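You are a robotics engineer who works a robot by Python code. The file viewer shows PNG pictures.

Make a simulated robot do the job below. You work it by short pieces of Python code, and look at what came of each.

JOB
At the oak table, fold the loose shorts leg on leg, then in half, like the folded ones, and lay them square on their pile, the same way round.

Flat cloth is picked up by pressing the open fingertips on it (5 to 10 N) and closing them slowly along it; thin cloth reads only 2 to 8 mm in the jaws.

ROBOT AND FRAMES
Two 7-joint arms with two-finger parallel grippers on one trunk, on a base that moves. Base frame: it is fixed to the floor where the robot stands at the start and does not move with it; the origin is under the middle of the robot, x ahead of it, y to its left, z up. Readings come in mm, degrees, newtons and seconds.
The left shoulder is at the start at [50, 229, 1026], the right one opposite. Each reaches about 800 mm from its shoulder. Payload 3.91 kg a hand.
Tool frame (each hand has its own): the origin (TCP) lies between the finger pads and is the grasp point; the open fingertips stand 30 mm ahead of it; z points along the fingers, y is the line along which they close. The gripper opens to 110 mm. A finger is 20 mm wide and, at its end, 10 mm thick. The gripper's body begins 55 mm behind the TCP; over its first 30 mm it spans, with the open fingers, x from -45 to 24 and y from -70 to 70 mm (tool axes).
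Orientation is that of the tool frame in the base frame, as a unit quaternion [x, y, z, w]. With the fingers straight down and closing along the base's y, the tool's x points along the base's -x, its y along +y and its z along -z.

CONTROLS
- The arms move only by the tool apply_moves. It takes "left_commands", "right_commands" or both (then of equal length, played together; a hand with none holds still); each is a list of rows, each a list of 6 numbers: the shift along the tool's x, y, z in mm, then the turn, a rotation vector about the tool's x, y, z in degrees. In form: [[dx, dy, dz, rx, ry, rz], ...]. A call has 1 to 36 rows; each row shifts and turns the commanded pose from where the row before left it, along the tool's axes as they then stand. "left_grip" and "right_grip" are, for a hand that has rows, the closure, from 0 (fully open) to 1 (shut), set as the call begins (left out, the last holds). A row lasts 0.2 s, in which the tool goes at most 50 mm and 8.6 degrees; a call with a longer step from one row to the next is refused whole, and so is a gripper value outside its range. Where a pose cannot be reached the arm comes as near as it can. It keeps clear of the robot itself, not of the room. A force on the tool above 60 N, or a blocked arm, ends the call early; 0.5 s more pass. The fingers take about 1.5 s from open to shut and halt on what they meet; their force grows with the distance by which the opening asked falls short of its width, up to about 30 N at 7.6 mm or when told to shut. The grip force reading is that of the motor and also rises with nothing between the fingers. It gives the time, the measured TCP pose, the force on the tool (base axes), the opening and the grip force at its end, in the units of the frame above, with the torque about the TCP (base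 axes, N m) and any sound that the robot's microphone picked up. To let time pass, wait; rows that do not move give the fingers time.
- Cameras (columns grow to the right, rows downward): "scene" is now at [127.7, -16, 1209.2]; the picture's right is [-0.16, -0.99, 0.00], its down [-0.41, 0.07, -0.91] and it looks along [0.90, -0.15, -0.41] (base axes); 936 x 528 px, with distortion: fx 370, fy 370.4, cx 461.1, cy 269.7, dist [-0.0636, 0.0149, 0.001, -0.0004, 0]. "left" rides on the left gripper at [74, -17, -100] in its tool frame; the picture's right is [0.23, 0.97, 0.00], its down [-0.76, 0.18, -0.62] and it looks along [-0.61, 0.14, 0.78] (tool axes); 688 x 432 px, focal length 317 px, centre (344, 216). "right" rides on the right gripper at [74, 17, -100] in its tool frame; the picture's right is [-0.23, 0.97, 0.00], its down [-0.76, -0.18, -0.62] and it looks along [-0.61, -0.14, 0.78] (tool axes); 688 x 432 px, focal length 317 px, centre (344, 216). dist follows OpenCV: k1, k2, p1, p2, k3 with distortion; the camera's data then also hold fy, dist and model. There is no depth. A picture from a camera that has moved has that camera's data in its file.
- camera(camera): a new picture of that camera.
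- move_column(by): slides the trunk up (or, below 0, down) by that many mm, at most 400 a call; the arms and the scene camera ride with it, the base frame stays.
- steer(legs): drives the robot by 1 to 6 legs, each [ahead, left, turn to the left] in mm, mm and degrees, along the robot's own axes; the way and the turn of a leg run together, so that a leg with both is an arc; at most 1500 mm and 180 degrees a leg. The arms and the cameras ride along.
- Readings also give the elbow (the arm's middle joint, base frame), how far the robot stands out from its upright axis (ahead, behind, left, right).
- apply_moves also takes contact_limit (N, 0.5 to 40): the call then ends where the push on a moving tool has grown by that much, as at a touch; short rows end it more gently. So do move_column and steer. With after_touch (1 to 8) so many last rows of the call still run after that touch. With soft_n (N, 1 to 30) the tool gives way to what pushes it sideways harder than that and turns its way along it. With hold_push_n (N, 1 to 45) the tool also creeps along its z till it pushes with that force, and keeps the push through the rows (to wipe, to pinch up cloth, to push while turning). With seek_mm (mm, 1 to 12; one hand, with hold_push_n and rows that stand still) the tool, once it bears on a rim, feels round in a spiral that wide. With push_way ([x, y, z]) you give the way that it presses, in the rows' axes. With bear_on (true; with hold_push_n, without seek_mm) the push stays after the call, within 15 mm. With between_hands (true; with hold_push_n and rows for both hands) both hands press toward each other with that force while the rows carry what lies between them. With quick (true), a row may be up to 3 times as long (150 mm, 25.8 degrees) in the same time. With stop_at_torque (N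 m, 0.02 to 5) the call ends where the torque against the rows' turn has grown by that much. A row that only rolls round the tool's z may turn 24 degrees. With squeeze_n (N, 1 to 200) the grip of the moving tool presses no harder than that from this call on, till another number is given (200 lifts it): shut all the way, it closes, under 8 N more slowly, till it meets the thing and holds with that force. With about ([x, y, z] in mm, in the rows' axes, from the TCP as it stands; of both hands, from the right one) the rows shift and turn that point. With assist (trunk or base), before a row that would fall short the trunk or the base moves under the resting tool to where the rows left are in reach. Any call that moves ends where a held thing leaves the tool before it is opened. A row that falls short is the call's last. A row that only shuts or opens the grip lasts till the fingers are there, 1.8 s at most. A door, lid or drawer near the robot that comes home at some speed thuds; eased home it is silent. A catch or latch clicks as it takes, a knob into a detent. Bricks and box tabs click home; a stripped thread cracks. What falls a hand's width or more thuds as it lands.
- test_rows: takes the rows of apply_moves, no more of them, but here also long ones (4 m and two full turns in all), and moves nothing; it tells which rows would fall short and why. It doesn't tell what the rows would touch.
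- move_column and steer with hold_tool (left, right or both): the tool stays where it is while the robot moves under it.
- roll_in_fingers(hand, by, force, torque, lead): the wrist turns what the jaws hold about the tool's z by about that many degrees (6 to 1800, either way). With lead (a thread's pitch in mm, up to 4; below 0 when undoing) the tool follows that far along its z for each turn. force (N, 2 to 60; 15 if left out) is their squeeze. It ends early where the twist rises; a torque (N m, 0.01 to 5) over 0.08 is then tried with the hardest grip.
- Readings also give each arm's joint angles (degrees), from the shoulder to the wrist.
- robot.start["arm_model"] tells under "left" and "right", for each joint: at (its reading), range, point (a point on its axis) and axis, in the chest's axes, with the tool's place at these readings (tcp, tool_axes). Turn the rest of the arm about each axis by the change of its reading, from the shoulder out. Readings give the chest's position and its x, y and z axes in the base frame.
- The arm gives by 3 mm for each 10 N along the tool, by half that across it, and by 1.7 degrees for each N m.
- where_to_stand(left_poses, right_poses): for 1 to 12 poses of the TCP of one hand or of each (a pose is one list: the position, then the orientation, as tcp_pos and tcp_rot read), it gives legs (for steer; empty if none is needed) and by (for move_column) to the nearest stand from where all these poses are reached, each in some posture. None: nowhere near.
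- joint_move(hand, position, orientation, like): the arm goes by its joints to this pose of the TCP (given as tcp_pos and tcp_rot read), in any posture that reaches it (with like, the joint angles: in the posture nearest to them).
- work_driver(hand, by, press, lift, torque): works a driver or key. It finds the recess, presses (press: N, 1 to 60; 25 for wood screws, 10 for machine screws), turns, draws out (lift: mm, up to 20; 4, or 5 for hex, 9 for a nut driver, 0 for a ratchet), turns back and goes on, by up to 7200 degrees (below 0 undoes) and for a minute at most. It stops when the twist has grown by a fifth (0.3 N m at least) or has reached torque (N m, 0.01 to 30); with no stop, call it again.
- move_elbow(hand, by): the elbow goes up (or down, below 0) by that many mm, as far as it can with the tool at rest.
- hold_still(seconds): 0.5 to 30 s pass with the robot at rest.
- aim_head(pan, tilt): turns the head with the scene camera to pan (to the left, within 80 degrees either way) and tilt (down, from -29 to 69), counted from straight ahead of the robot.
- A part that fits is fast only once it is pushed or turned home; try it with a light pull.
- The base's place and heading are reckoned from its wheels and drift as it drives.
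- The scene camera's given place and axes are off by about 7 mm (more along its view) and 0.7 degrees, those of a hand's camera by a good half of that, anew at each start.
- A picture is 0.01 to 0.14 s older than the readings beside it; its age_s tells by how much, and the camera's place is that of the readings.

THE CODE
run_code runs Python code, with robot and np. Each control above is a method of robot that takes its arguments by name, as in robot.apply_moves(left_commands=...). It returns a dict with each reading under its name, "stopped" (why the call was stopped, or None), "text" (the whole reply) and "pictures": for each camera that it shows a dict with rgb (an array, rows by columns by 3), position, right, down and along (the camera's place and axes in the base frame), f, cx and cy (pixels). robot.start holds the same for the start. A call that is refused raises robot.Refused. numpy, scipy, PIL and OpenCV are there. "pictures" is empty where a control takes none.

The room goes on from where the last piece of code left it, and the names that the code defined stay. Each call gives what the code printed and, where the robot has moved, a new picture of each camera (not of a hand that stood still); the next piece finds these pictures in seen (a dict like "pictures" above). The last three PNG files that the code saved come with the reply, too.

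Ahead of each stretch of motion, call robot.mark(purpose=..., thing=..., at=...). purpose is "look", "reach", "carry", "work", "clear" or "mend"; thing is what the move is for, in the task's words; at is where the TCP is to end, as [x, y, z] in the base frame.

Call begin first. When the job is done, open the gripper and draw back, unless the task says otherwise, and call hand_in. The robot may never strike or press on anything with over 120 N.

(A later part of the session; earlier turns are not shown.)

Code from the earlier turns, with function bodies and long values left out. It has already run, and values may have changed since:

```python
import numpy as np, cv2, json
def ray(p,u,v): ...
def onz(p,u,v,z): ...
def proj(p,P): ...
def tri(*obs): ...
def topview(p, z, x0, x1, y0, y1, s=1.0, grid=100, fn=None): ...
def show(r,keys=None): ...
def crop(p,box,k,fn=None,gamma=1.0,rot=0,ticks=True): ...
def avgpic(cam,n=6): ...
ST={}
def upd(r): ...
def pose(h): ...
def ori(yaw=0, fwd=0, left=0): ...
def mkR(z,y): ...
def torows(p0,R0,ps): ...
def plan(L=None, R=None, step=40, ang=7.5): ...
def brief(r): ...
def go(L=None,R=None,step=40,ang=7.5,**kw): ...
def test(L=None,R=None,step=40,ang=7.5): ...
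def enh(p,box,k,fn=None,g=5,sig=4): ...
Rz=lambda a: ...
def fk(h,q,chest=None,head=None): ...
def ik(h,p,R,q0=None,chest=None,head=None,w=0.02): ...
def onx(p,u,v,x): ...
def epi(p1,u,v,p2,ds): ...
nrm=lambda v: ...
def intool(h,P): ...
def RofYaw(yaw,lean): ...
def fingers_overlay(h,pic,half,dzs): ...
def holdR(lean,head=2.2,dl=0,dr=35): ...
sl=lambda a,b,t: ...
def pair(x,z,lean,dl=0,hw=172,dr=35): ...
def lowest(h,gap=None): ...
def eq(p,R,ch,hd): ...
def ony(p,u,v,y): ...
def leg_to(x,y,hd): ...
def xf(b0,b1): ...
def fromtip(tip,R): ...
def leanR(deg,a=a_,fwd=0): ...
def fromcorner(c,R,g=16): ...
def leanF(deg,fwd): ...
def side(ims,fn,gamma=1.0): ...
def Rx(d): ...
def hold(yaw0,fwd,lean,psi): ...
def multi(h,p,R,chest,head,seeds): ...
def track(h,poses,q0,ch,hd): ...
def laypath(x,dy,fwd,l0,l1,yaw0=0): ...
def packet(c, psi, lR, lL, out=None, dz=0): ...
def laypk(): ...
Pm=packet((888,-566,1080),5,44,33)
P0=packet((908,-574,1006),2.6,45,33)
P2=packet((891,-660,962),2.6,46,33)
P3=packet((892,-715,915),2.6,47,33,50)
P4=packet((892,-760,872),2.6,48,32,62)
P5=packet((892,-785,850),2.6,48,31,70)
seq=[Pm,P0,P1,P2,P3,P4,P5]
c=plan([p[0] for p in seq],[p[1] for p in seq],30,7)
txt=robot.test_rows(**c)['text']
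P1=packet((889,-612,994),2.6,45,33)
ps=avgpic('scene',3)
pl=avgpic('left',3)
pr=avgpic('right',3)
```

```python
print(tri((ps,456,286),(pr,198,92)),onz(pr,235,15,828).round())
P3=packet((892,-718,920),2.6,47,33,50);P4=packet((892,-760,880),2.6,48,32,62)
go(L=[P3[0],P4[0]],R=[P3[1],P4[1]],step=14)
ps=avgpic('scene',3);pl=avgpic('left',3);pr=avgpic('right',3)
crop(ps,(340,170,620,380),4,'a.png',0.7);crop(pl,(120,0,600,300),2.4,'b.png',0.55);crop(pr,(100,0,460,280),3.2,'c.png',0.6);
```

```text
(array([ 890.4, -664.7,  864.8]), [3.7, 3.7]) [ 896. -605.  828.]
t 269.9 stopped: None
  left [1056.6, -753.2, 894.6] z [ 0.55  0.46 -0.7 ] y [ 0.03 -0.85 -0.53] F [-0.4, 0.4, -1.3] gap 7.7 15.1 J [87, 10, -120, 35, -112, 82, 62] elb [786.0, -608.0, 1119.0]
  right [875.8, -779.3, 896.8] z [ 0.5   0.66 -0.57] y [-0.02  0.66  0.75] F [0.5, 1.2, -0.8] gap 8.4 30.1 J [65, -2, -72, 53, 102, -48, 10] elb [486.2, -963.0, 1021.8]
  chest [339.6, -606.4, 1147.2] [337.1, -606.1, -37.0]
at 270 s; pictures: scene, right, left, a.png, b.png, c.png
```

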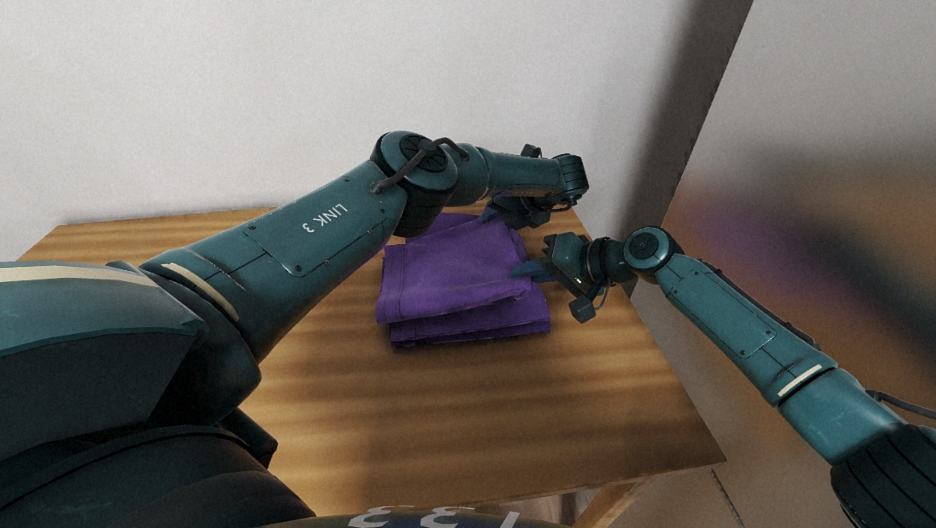

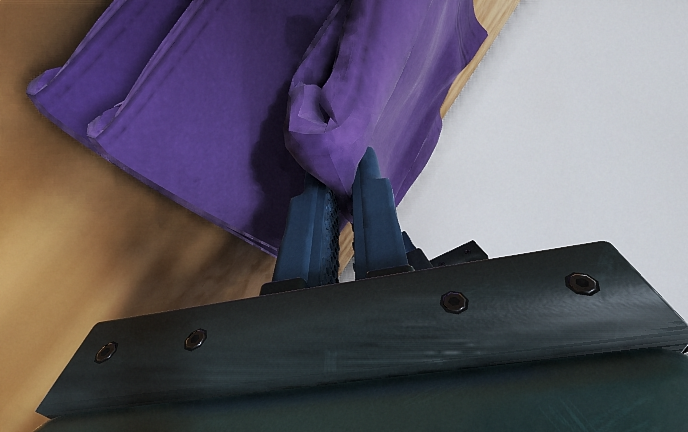

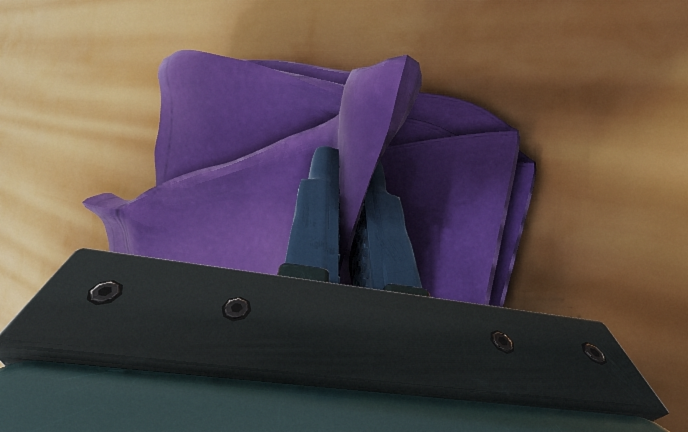

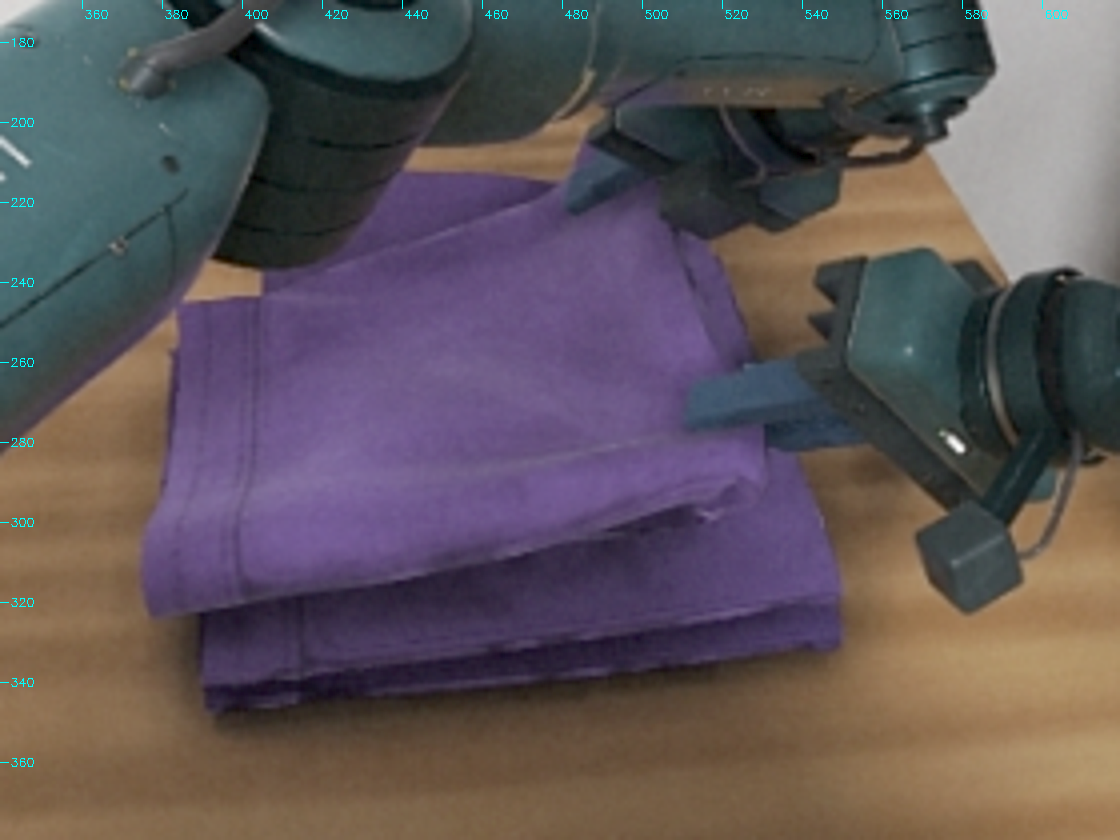

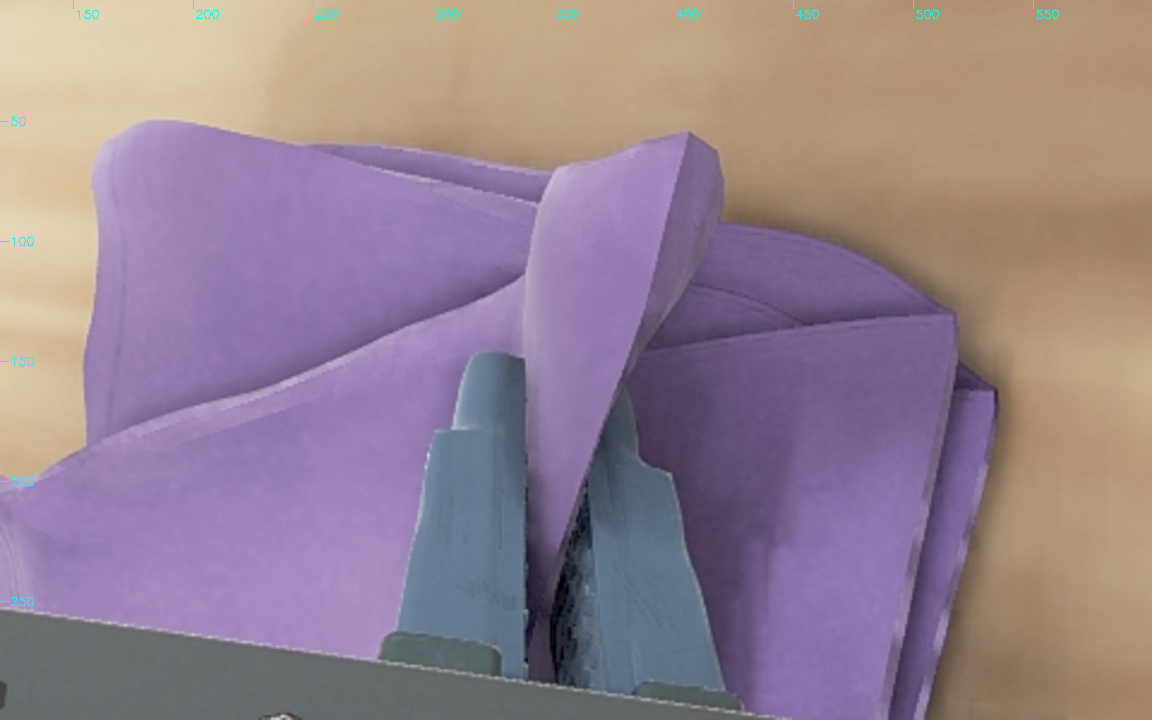

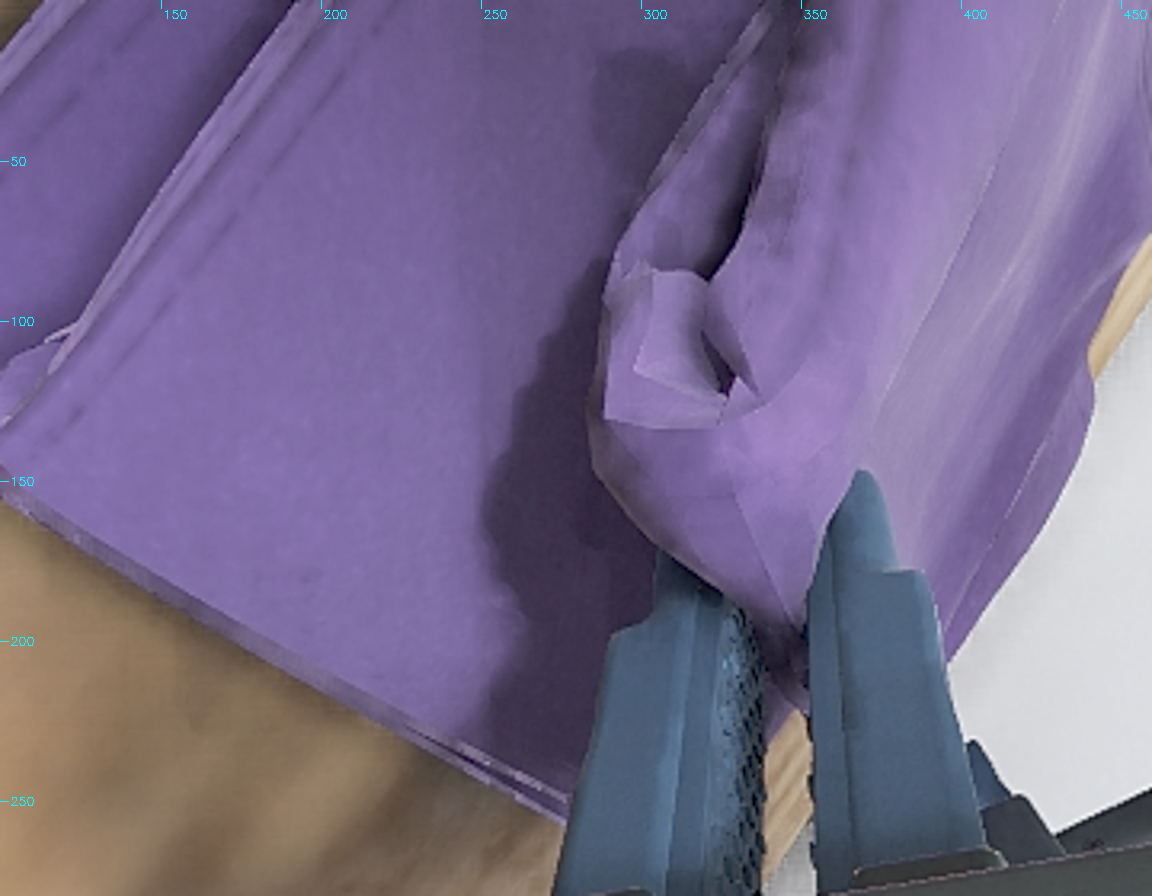

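```python
side([topview(ps,843,790,1170,-860,-490,1.8,50),topview(pl,836,790,1170,-860,-490,1.8,50)],'t.png',0.7)
print('waist outer',tri((ps,384,246),(pl,84,203)))
print('notch',tri((ps,405,243),(pl,156,185)))
print('waist near',onz(ps,377,323,832).round(),onz(ps,377,323,840).round())
print('ridge near end',tri((ps,530,291),(pr,289,130)),'crotch',tri((ps,514,299),(pr,294,84)))
print('ridge far end',onz(pl,407,55,890).round(),onz(pl,407,55,900).round())
print('hem outer',onz(pl,165,58,838).round(),'pile fold far',onz(pl,517,130,824).round(),tri((pl,517,130),(ps,513,227)))
print('pile fold near',tri((ps,549,318),(pr,88,134)),onz(pr,88,134,824).round())
```

```text
waist outer (array([1010.3, -535.2,  870.5]), [2.1, 2.1])
notch (array([1037. , -574.3,  849.5]), [2.2, 2.2])
waist near [ 853. -530.  832.] [ 846. -531.  840.]
ridge near end (array([ 847.1, -775.5,  882.5]), [5.7, 5.7]) crotch (array([ 853.5, -753.9,  863.2]), [3.2, 3.2])
ridge far end [1118. -763.  890.] [1113. -767.  900.]
hem outer [1136. -545.  838.] pile fold far [1113. -808.  824.] (array([1113.8, -807.6,  821.1]), [0.0, 0.0])
pile fold near (array([ 824.7, -809.7,  844. ]), [3.4, 3.4]) [ 834. -812.  824.]
at 270 s; pictures: t.png
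```

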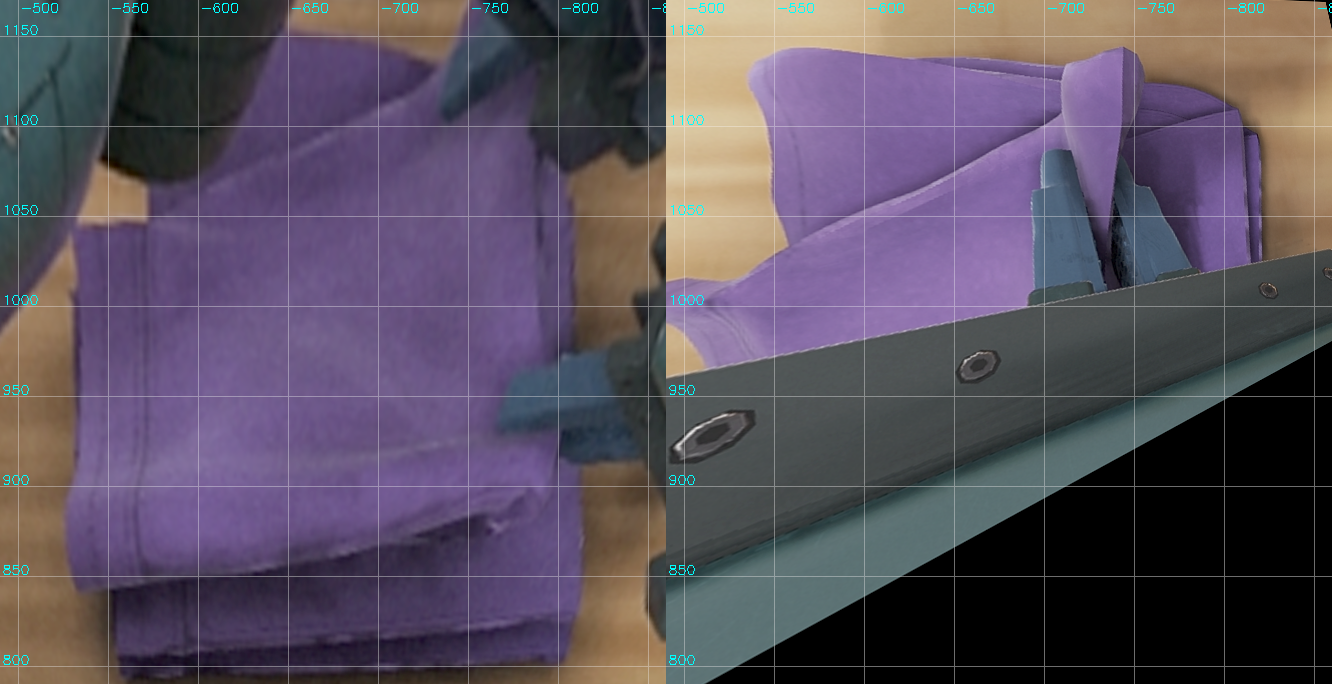

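```python
s0=robot.start['pictures']['scene']
crop(s0,(600,300,936,528),3.5,'a.png',0.8)
for uv in [(690,443),(712,470),(735,497)]: print('fridge foot',onz(s0,*uv,0).round(),onz(s0,*uv,40).round())
print('table corners',onz(s0,881,324,803).round(),onz(s0,662,224,803).round())
# far vertical edge of the fridge seen now
for uv in [(632,295),(680,180),(752,2)]:
    o,d=ray(ps,*uv);print(uv,[(o+d*(y-o[1])/d[1]).round() for y in(-1040,-1060,-1080)])
for uv in [(690,443),(718,363)]:
    o,d=ray(s0,*uv);print('start',uv,[(o+d*(y-o[1])/d[1]).round() for y in(-1020,-1040,-1060)])
print('now corners',onz(ps,724,461,803).round(),ST['stands out'],ST['right_elbow'])
P5=packet((886,-790,853),2.6,48,31,70)
q=ik('right',*P5[1],w=0.02)[0];print(q,[p.round() for p in fk('right',q)[2]])
print([p.round() for p in fk('right',ST['right_joint angles'])[2]])
test(L=[P5[0]],R=[P5[1]],step=10)
```

```text
fridge foot [  978. -1075.     0.] [  950. -1040.    40.]
fridge foot [  855. -1071.     0.] [  831. -1036.    40.]
fridge foot [  748. -1072.     0.] [  728. -1037.    40.]
table corners [ 599. -994.  803.] [1306. -975.  803.]
(632, 295) [array([  955., -1040.,   745.]), array([  980., -1060.,   718.]), array([ 1004., -1080.,   691.])]
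(680, 180) [array([  958., -1040.,  1013.]), array([  983., -1060.,   999.]), array([ 1008., -1080.,   985.])]
(752, 2) [array([  961., -1040.,  1259.]), array([  986., -1060.,  1257.]), array([ 1011., -1080.,  1255.])]
start (690, 443) [array([  934., -1020.,    62.]), array([  950., -1040.,    40.]), array([  966., -1060.,    17.])]
start (718, 363) [array([  942., -1020.,   431.]), array([  958., -1040.,   416.]), array([  974., -1060.,   400.])]
now corners [ 599. -993.  803.] [720.0, 300.0, 350.0, 300.0] [486.2, -963.0, 1021.8]
[ 63.  -1. -70.  49. 104. -50.   2.] [array([ 280., -768., 1147.]), array([ 242., -819., 1147.]), array([ 309., -868., 1105.]), array([ 479., -968., 1013.]), array([ 576., -969.,  996.]), array([ 777., -937.,  983.]), array([ 805., -901.,  952.])]
[array([ 280., -768., 1147.]), array([ 242., -819., 1147.]), array([ 311., -867., 1108.]), array([ 487., -963., 1022.]), array([ 584., -955., 1009.]), array([ 781., -903., 1004.]), array([ 808., -867.,  973.])]
every row is in reach
at 270 s; pictures: scene, a.png
```

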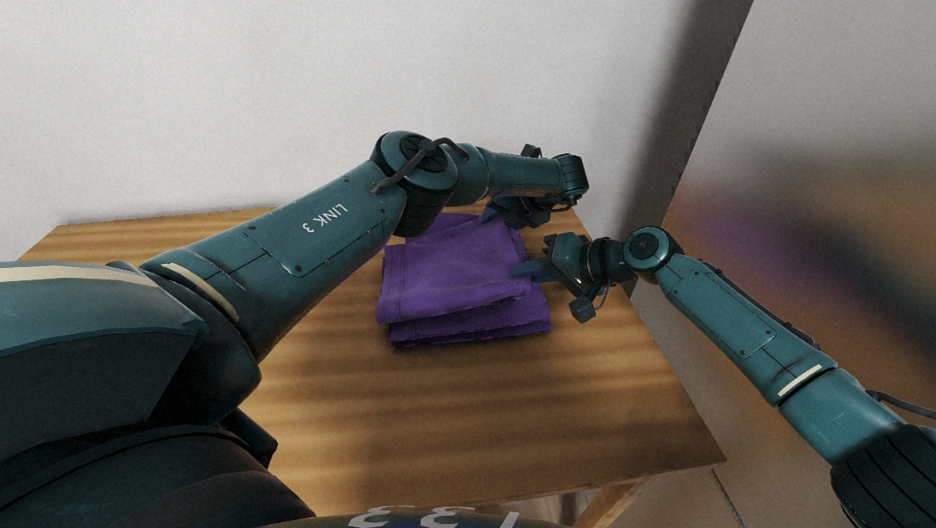

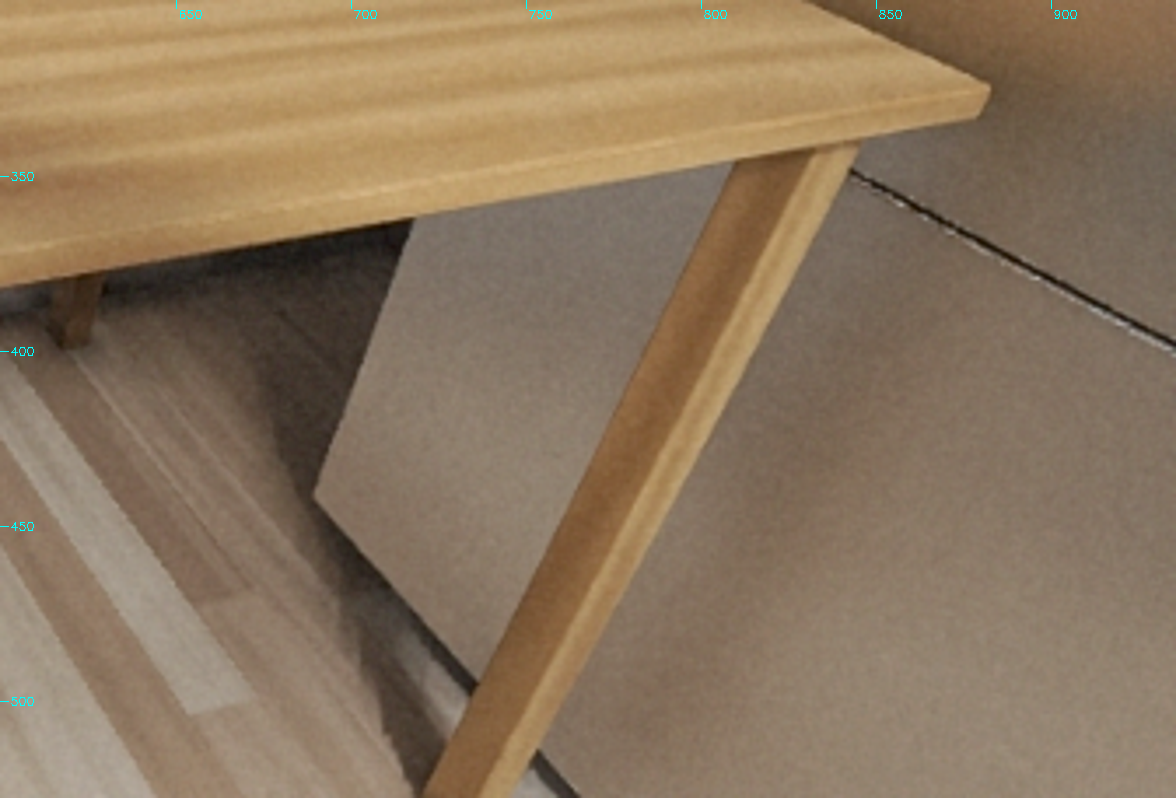

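```python
r=upd(robot.move_elbow(hand='right',by=-45));brief(r)
if r['right_elbow'][1]>-945:
    P45=packet((888,-779,866),2.6,48,31,66)
    go(L=[P45[0]],R=[P45[1]],step=8)
    if ST['right_elbow'][1]>-958:
        go(L=[P5[0]],R=[P5[1]],step=7)
ps=avgpic('scene',3);pl=avgpic('left',3);pr=avgpic('right',3)
side([topview(ps,843,790,1170,-860,-490,1.8,50),topview(pl,840,790,1170,-860,-490,1.8,50)],'t.png',0.7)
crop(ps,(340,170,620,380),4,'a.png',0.7);print(lowest('left'),lowest('right'))
```

```text
t 271.2 stopped: None
  left [1056.8, -753.0, 894.5] z [ 0.55  0.46 -0.7 ] y [ 0.03 -0.85 -0.53] F [-0.6, 0.1, -1.0] gap 7.7 15.8 J [87, 10, -120, 35, -112, 82, 62] elb [786.0, -607.1, 1119.9]
  right [875.7, -778.5, 897.0] z [ 0.5   0.66 -0.57] y [-0.02  0.66  0.75] F [0.7, 0.9, -0.8] gap 8.4 30.0 J [54, -8, -49, 53, 77, -61, 10] elb [481.9, -924.9, 980.9]
  chest [339.6, -606.5, 1147.3] [337.1, -606.1, -37.0]
t 272.6 stopped: None
  left [1052.5, -771.8, 881.6] z [ 0.55  0.45 -0.7 ] y [ 0.04 -0.86 -0.52] F [-0.2, 0.3, -0.8] gap 7.7 15.8 J [83, 5, -119, 25, -112, 80, 60] elb [768.1, -630.8, 1101.9]
  right [873.8, -799.4, 883.0] z [ 0.5   0.65 -0.57] y [-0.03  0.67  0.74] F [0.9, 1.6, -0.8] gap 8.4 29.9 J [54, -7, -48, 50, 78, -61, 5] elb [477.9, -930.1, 978.9]
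  chest [339.7, -606.4, 1147.3] [337.2, -606.1, -37.0]
t 273.7 stopped: None
  left [1049.9, -780.7, 871.9] z [ 0.56  0.45 -0.7 ] y [ 0.04 -0.86 -0.52] F [0.0, 0.3, 2.7] gap 8.0 16.4 J [77, -6, -117, 2, -112, 76, 50] elb [725.0, -671.1, 1069.1]
  right [870.3, -808.8, 870.1] z [ 0.5   0.65 -0.57] y [-0.03  0.67  0.74] F [0.5, 1.2, -0.4] gap 8.4 29.6 J [53, -7, -47, 49, 79, -61, 2] elb [475.0, -930.9, 974.8]
  chest [339.2, -606.1, 1147.4] [337.2, -606.1, -37.0]
838.7635224921032 838.94081440852
at 274 s; pictures: scene, right, left, t.png, a.png
```

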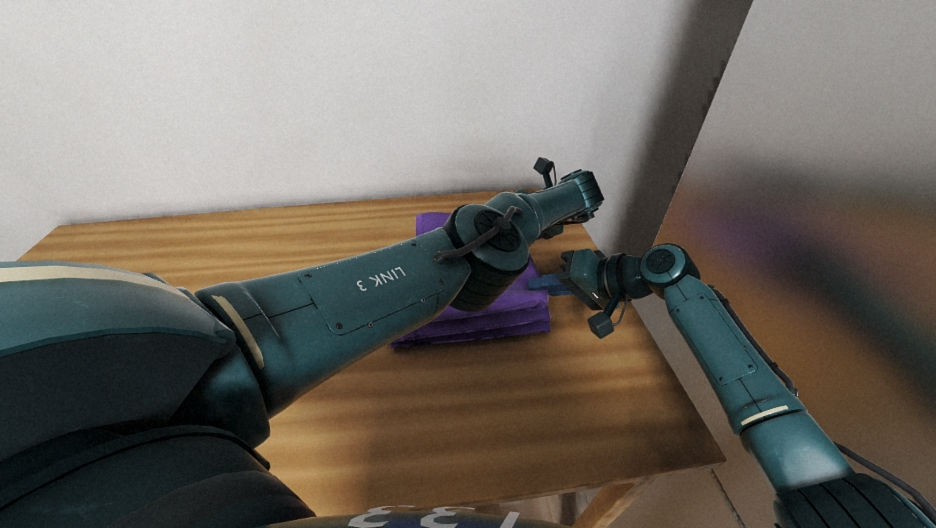

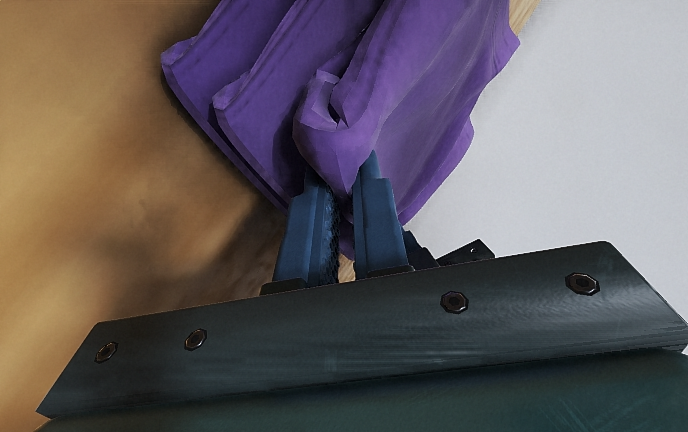

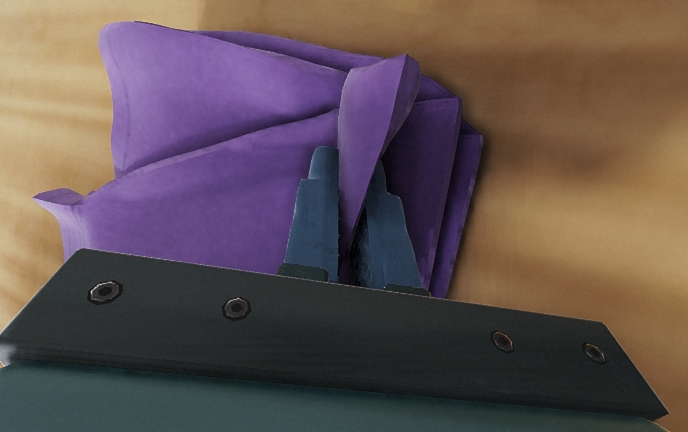

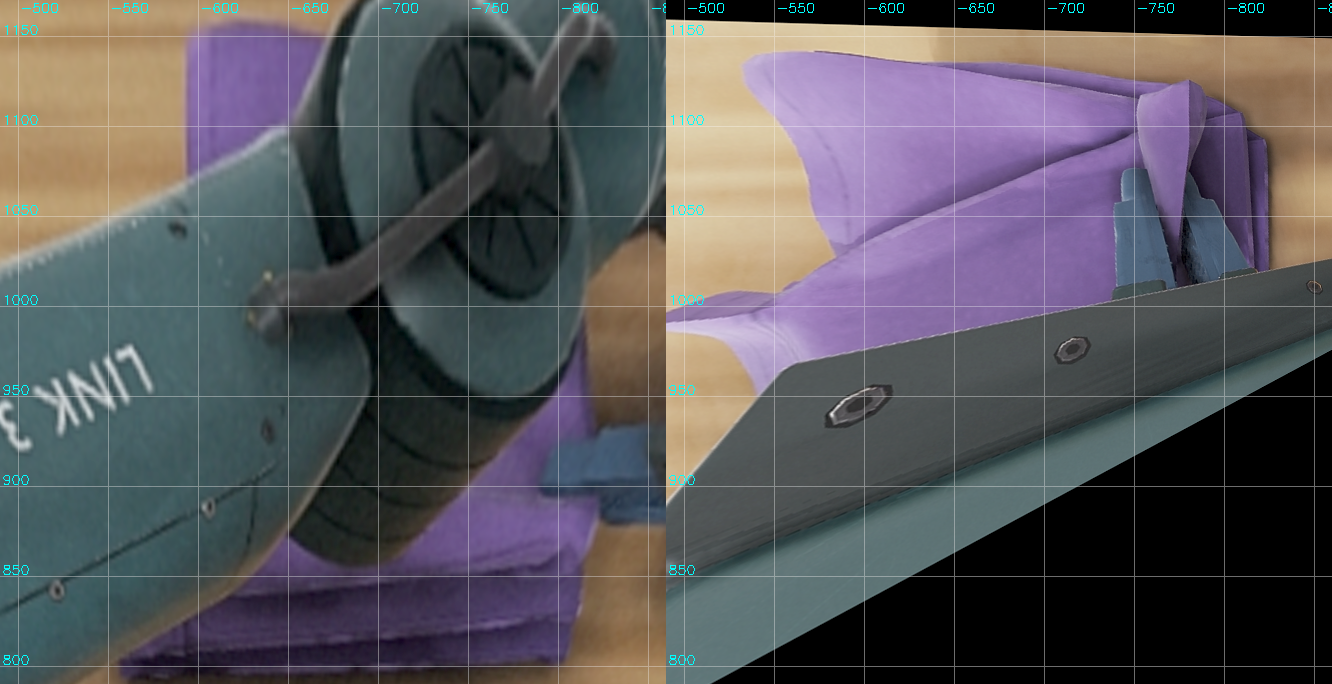

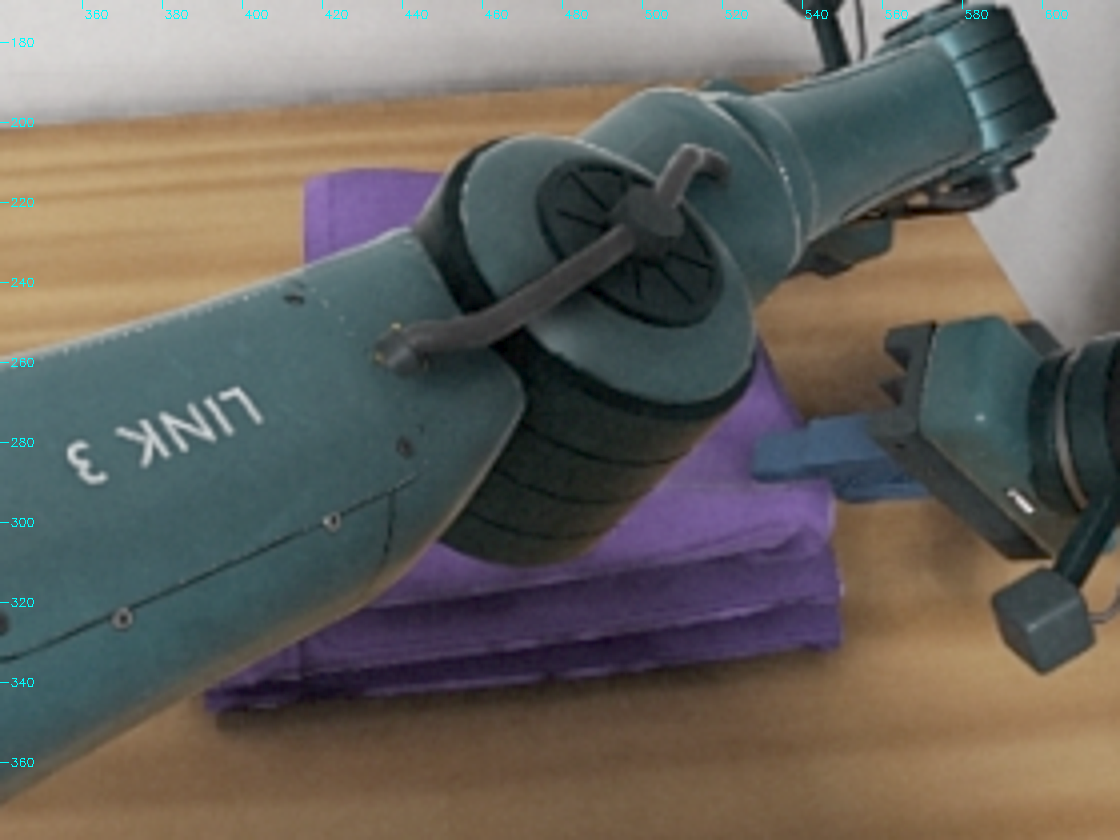

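```python
crop(pr,(140,0,540,280),3,'c.png',0.6);crop(pl,(20,0,520,300),2.6,'b.png',0.6)
print('pile far',onz(pl,460,97,824).round(),onz(pl,460,97,836).round(),'lower',onz(pl,483,134,812).round(),onz(pl,483,134,820).round())
print('ridge far',onz(pl,407,55,868).round(),onz(pl,407,55,878).round())
print('pile near',tri((ps,549,318),(pr,214,108)),'lower',tri((ps,549,331),(pr,162,66)))
print('ridge near',tri((ps,547,301),(pr,300,140)))
print('hem outer',tri((ps,416,216),(pl,102,27)),'waist outer',tri((pl,34,198),(pr,518,42)))
print([(pose(h)[0]+pose(h)[1].apply([0,0,30])).round(1) for h in('left','right')])
```

```text
pile far [1114. -807.  824.] [1109. -809.  836.] lower [1101. -821.  812.] [1099. -822.  820.]
ridge far [1112. -790.  868.] [1107. -794.  878.]
pile near (array([ 833.9, -812.8,  831.1]), [4.0, 4.0]) lower (array([ 821.1, -812.5,  815.7]), [2.3, 2.3])
ridge near (array([ 845. , -806. ,  858.6]), [5.9, 5.9])
hem outer (array([1118.3, -594.6,  865.3]), [4.5, 4.5]) waist outer (array([1002.7, -548.9,  866.2]), [2.1, 2.1])
[array([1066.6, -767.2,  851. ]), array([ 885.4, -789.3,  853. ])]
at 274 s; pictures: c.png, b.png
```

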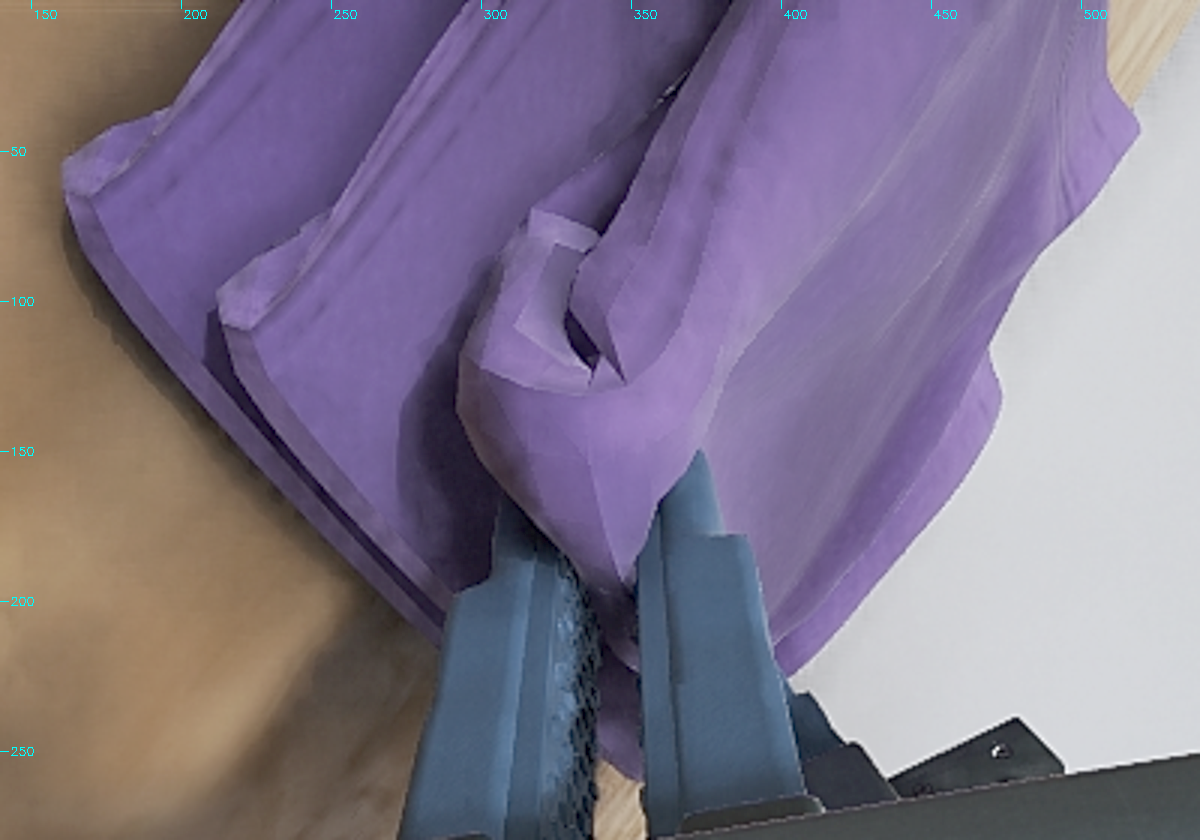

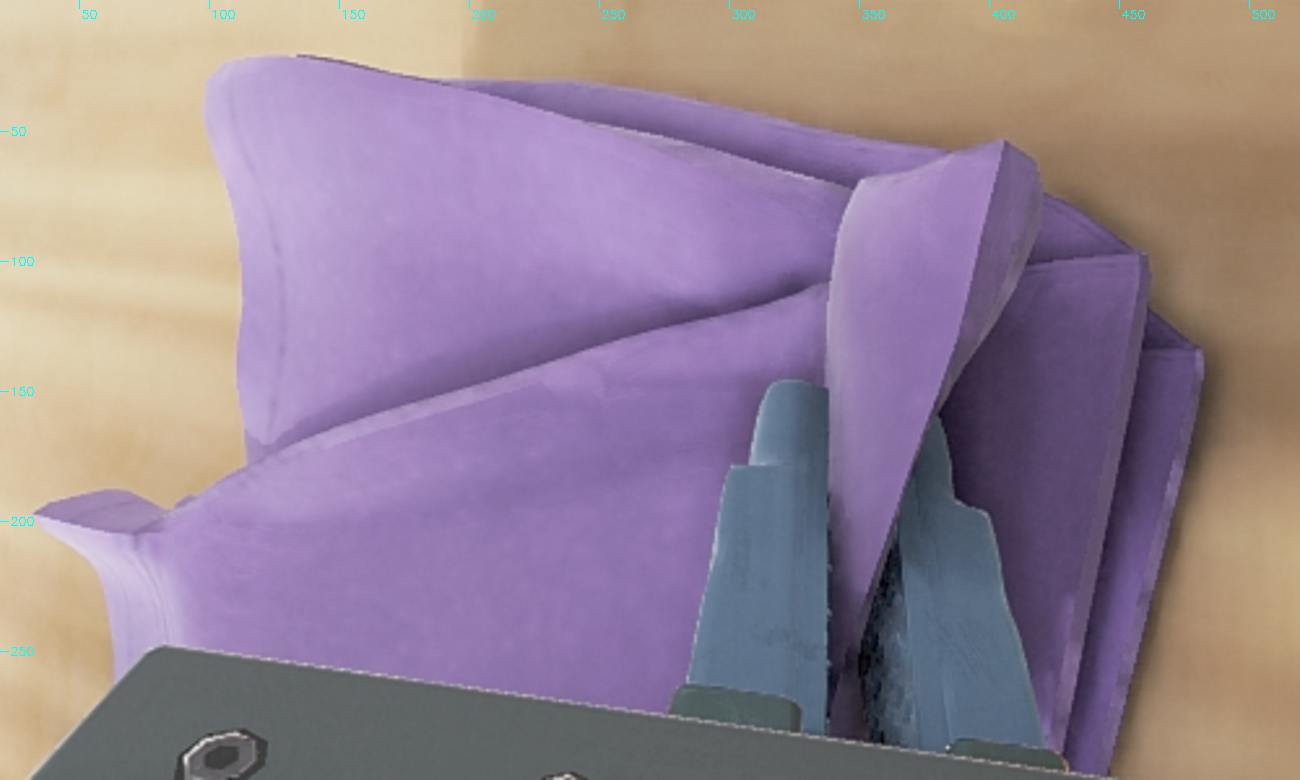

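```python
tl=np.array([1066.6,-767.2,851.]);tr=np.array([885.4,-789.3,853.])
Lw=[fromtip(tl+d,hold(180,f,l,2.6)) for d,f,l in [((-1,0,3),35,31),((-1,0,5),35,31),((-2,-2,7),35,31),((-14,-24,13),36,28),((-30,-50,18),37,22),((-60,-56,70),35,12)]]
Rw=[fromtip(tr+d,hold(0,f,l,2.6)) for d,f,l in [((0,0,2),32,48),((0,0,3),32,48),((0,-2,4),32,48),((-3,-20,8),32,46),((-4,-40,12),31,42),((0,-42,65),26,28)]]
test(L=Lw,R=Rw,step=10)
for a in track('right',Rw,ST['right_joint angles'],None,None): print(a)
for a in track('left',Lw,[80,0,-118,20,-112,80,55],None,None): print(a)
```

```text
every row is in reach
([53, -7, -47, 49, 79, -61, 3], 0.0, 0.0, [474, -929, 974], [775, -930, 975])
([53, -7, -47, 49, 79, -61, 3], 0.0, 0.0, [474, -929, 974], [775, -930, 975])
([54, -7, -47, 49, 79, -62, 3], 0.0, 0.0, [477, -931, 979], [777, -931, 984])
([54, -5, -47, 51, 79, -63, 3], 0.0, 0.0, [471, -940, 978], [772, -943, 988])
([57, -4, -48, 50, 78, -65, 3], 0.0, 0.0, [475, -950, 991], [776, -957, 1005])
([67, -5, -54, 52, 71, -73, 11], 0.0, 0.0, [497, -958, 1038], [792, -932, 1087])
([80, 0, -118, 16, -112, 79, 56], 0.0, 0.0, [749, -650, 1084], [942, -866, 1004])
([81, 1, -118, 17, -112, 79, 57], 0.0, 0.0, [753, -647, 1090], [947, -863, 1012])
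([81, 0, -118, 17, -112, 79, 56], 0.0, 0.0, [750, -651, 1090], [940, -870, 1012])
([83, 1, -118, 23, -112, 80, 62], 0.0, 0.0, [755, -648, 1100], [927, -881, 1019])
([86, 4, -117, 33, -112, 79, 70], 0.0, 0.0, [766, -636, 1117], [911, -886, 1031])
([95, 15, -113, 58, -111, 82, 83], 0.0, 0.0, [797, -586, 1166], [882, -865, 1091])
at 274 s; pictures: scene
```

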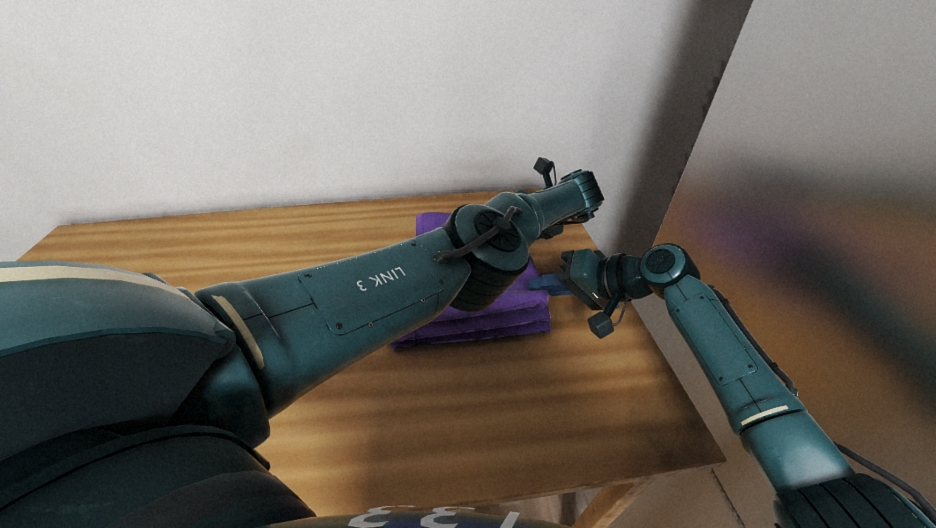

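```python
Rw[-1]=fromtip(tr+(8,-34,65),hold(0,24,25,2.6))
robot.mark(purpose='clear',thing='loose shorts',at=Lw[-1][0].round().tolist())
go(L=Lw[:5],R=Rw[:5],step=9,left_grip=1-21/110,right_grip=1-21/110)
if ST['right_elbow'][1]>-960 and not ST['stopped']:
    go(L=Lw[5:],R=Rw[5:],step=18)
ps=avgpic('scene',3);pl=avgpic('left',3);pr=avgpic('right',3)
crop(ps,(340,170,620,380),4,'a.png',0.7);crop(pl,(20,0,560,300),2.4,'b.png',0.6);crop(pr,(140,0,620,300),2.6,'c.png',0.6);
```

```text
t 276.1 stopped: None
  left [1020.2, -828.3, 889.5] z [ 0.58  0.33 -0.75] y [ 0.04 -0.93 -0.37] F [-0.5, 0.0, -0.9] gap 21.0 0.0 J [86, 3, -116, 32, -112, 79, 70] elb [763.0, -641.0, 1114.1]
  right [866.9, -848.6, 883.5] z [ 0.49  0.6  -0.63] y [-0.04  0.74  0.67] F [0.1, 0.4, -0.6] gap 21.3 0.0 J [57, -4, -47, 50, 78, -65, 2] elb [474.2, -952.2, 989.9]
  chest [339.6, -606.3, 1147.6] [337.1, -606.1, -37.0]
t 277.5 stopped: None
  left [989.5, -828.7, 944.3] z [ 0.57  0.19 -0.8 ] y [ 0.04 -0.98 -0.21] F [-0.2, 0.0, -0.5] gap 21.0 0.1 J [96, 15, -114, 58, -109, 80, 84] elb [796.8, -586.9, 1173.1]
  right [878.9, -837.6, 930.1] z [ 0.41  0.45 -0.8 ] y [-0.03  0.88  0.47] F [0.1, 0.6, -0.8] gap 21.3 0.0 J [67, -8, -54, 48, 70, -72, 10] elb [503.9, -945.0, 1039.1]
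  chest [339.6, -606.2, 1147.3] [337.2, -606.1, -37.0]
at 278 s; pictures: scene, right, left, a.png, b.png, c.png
```

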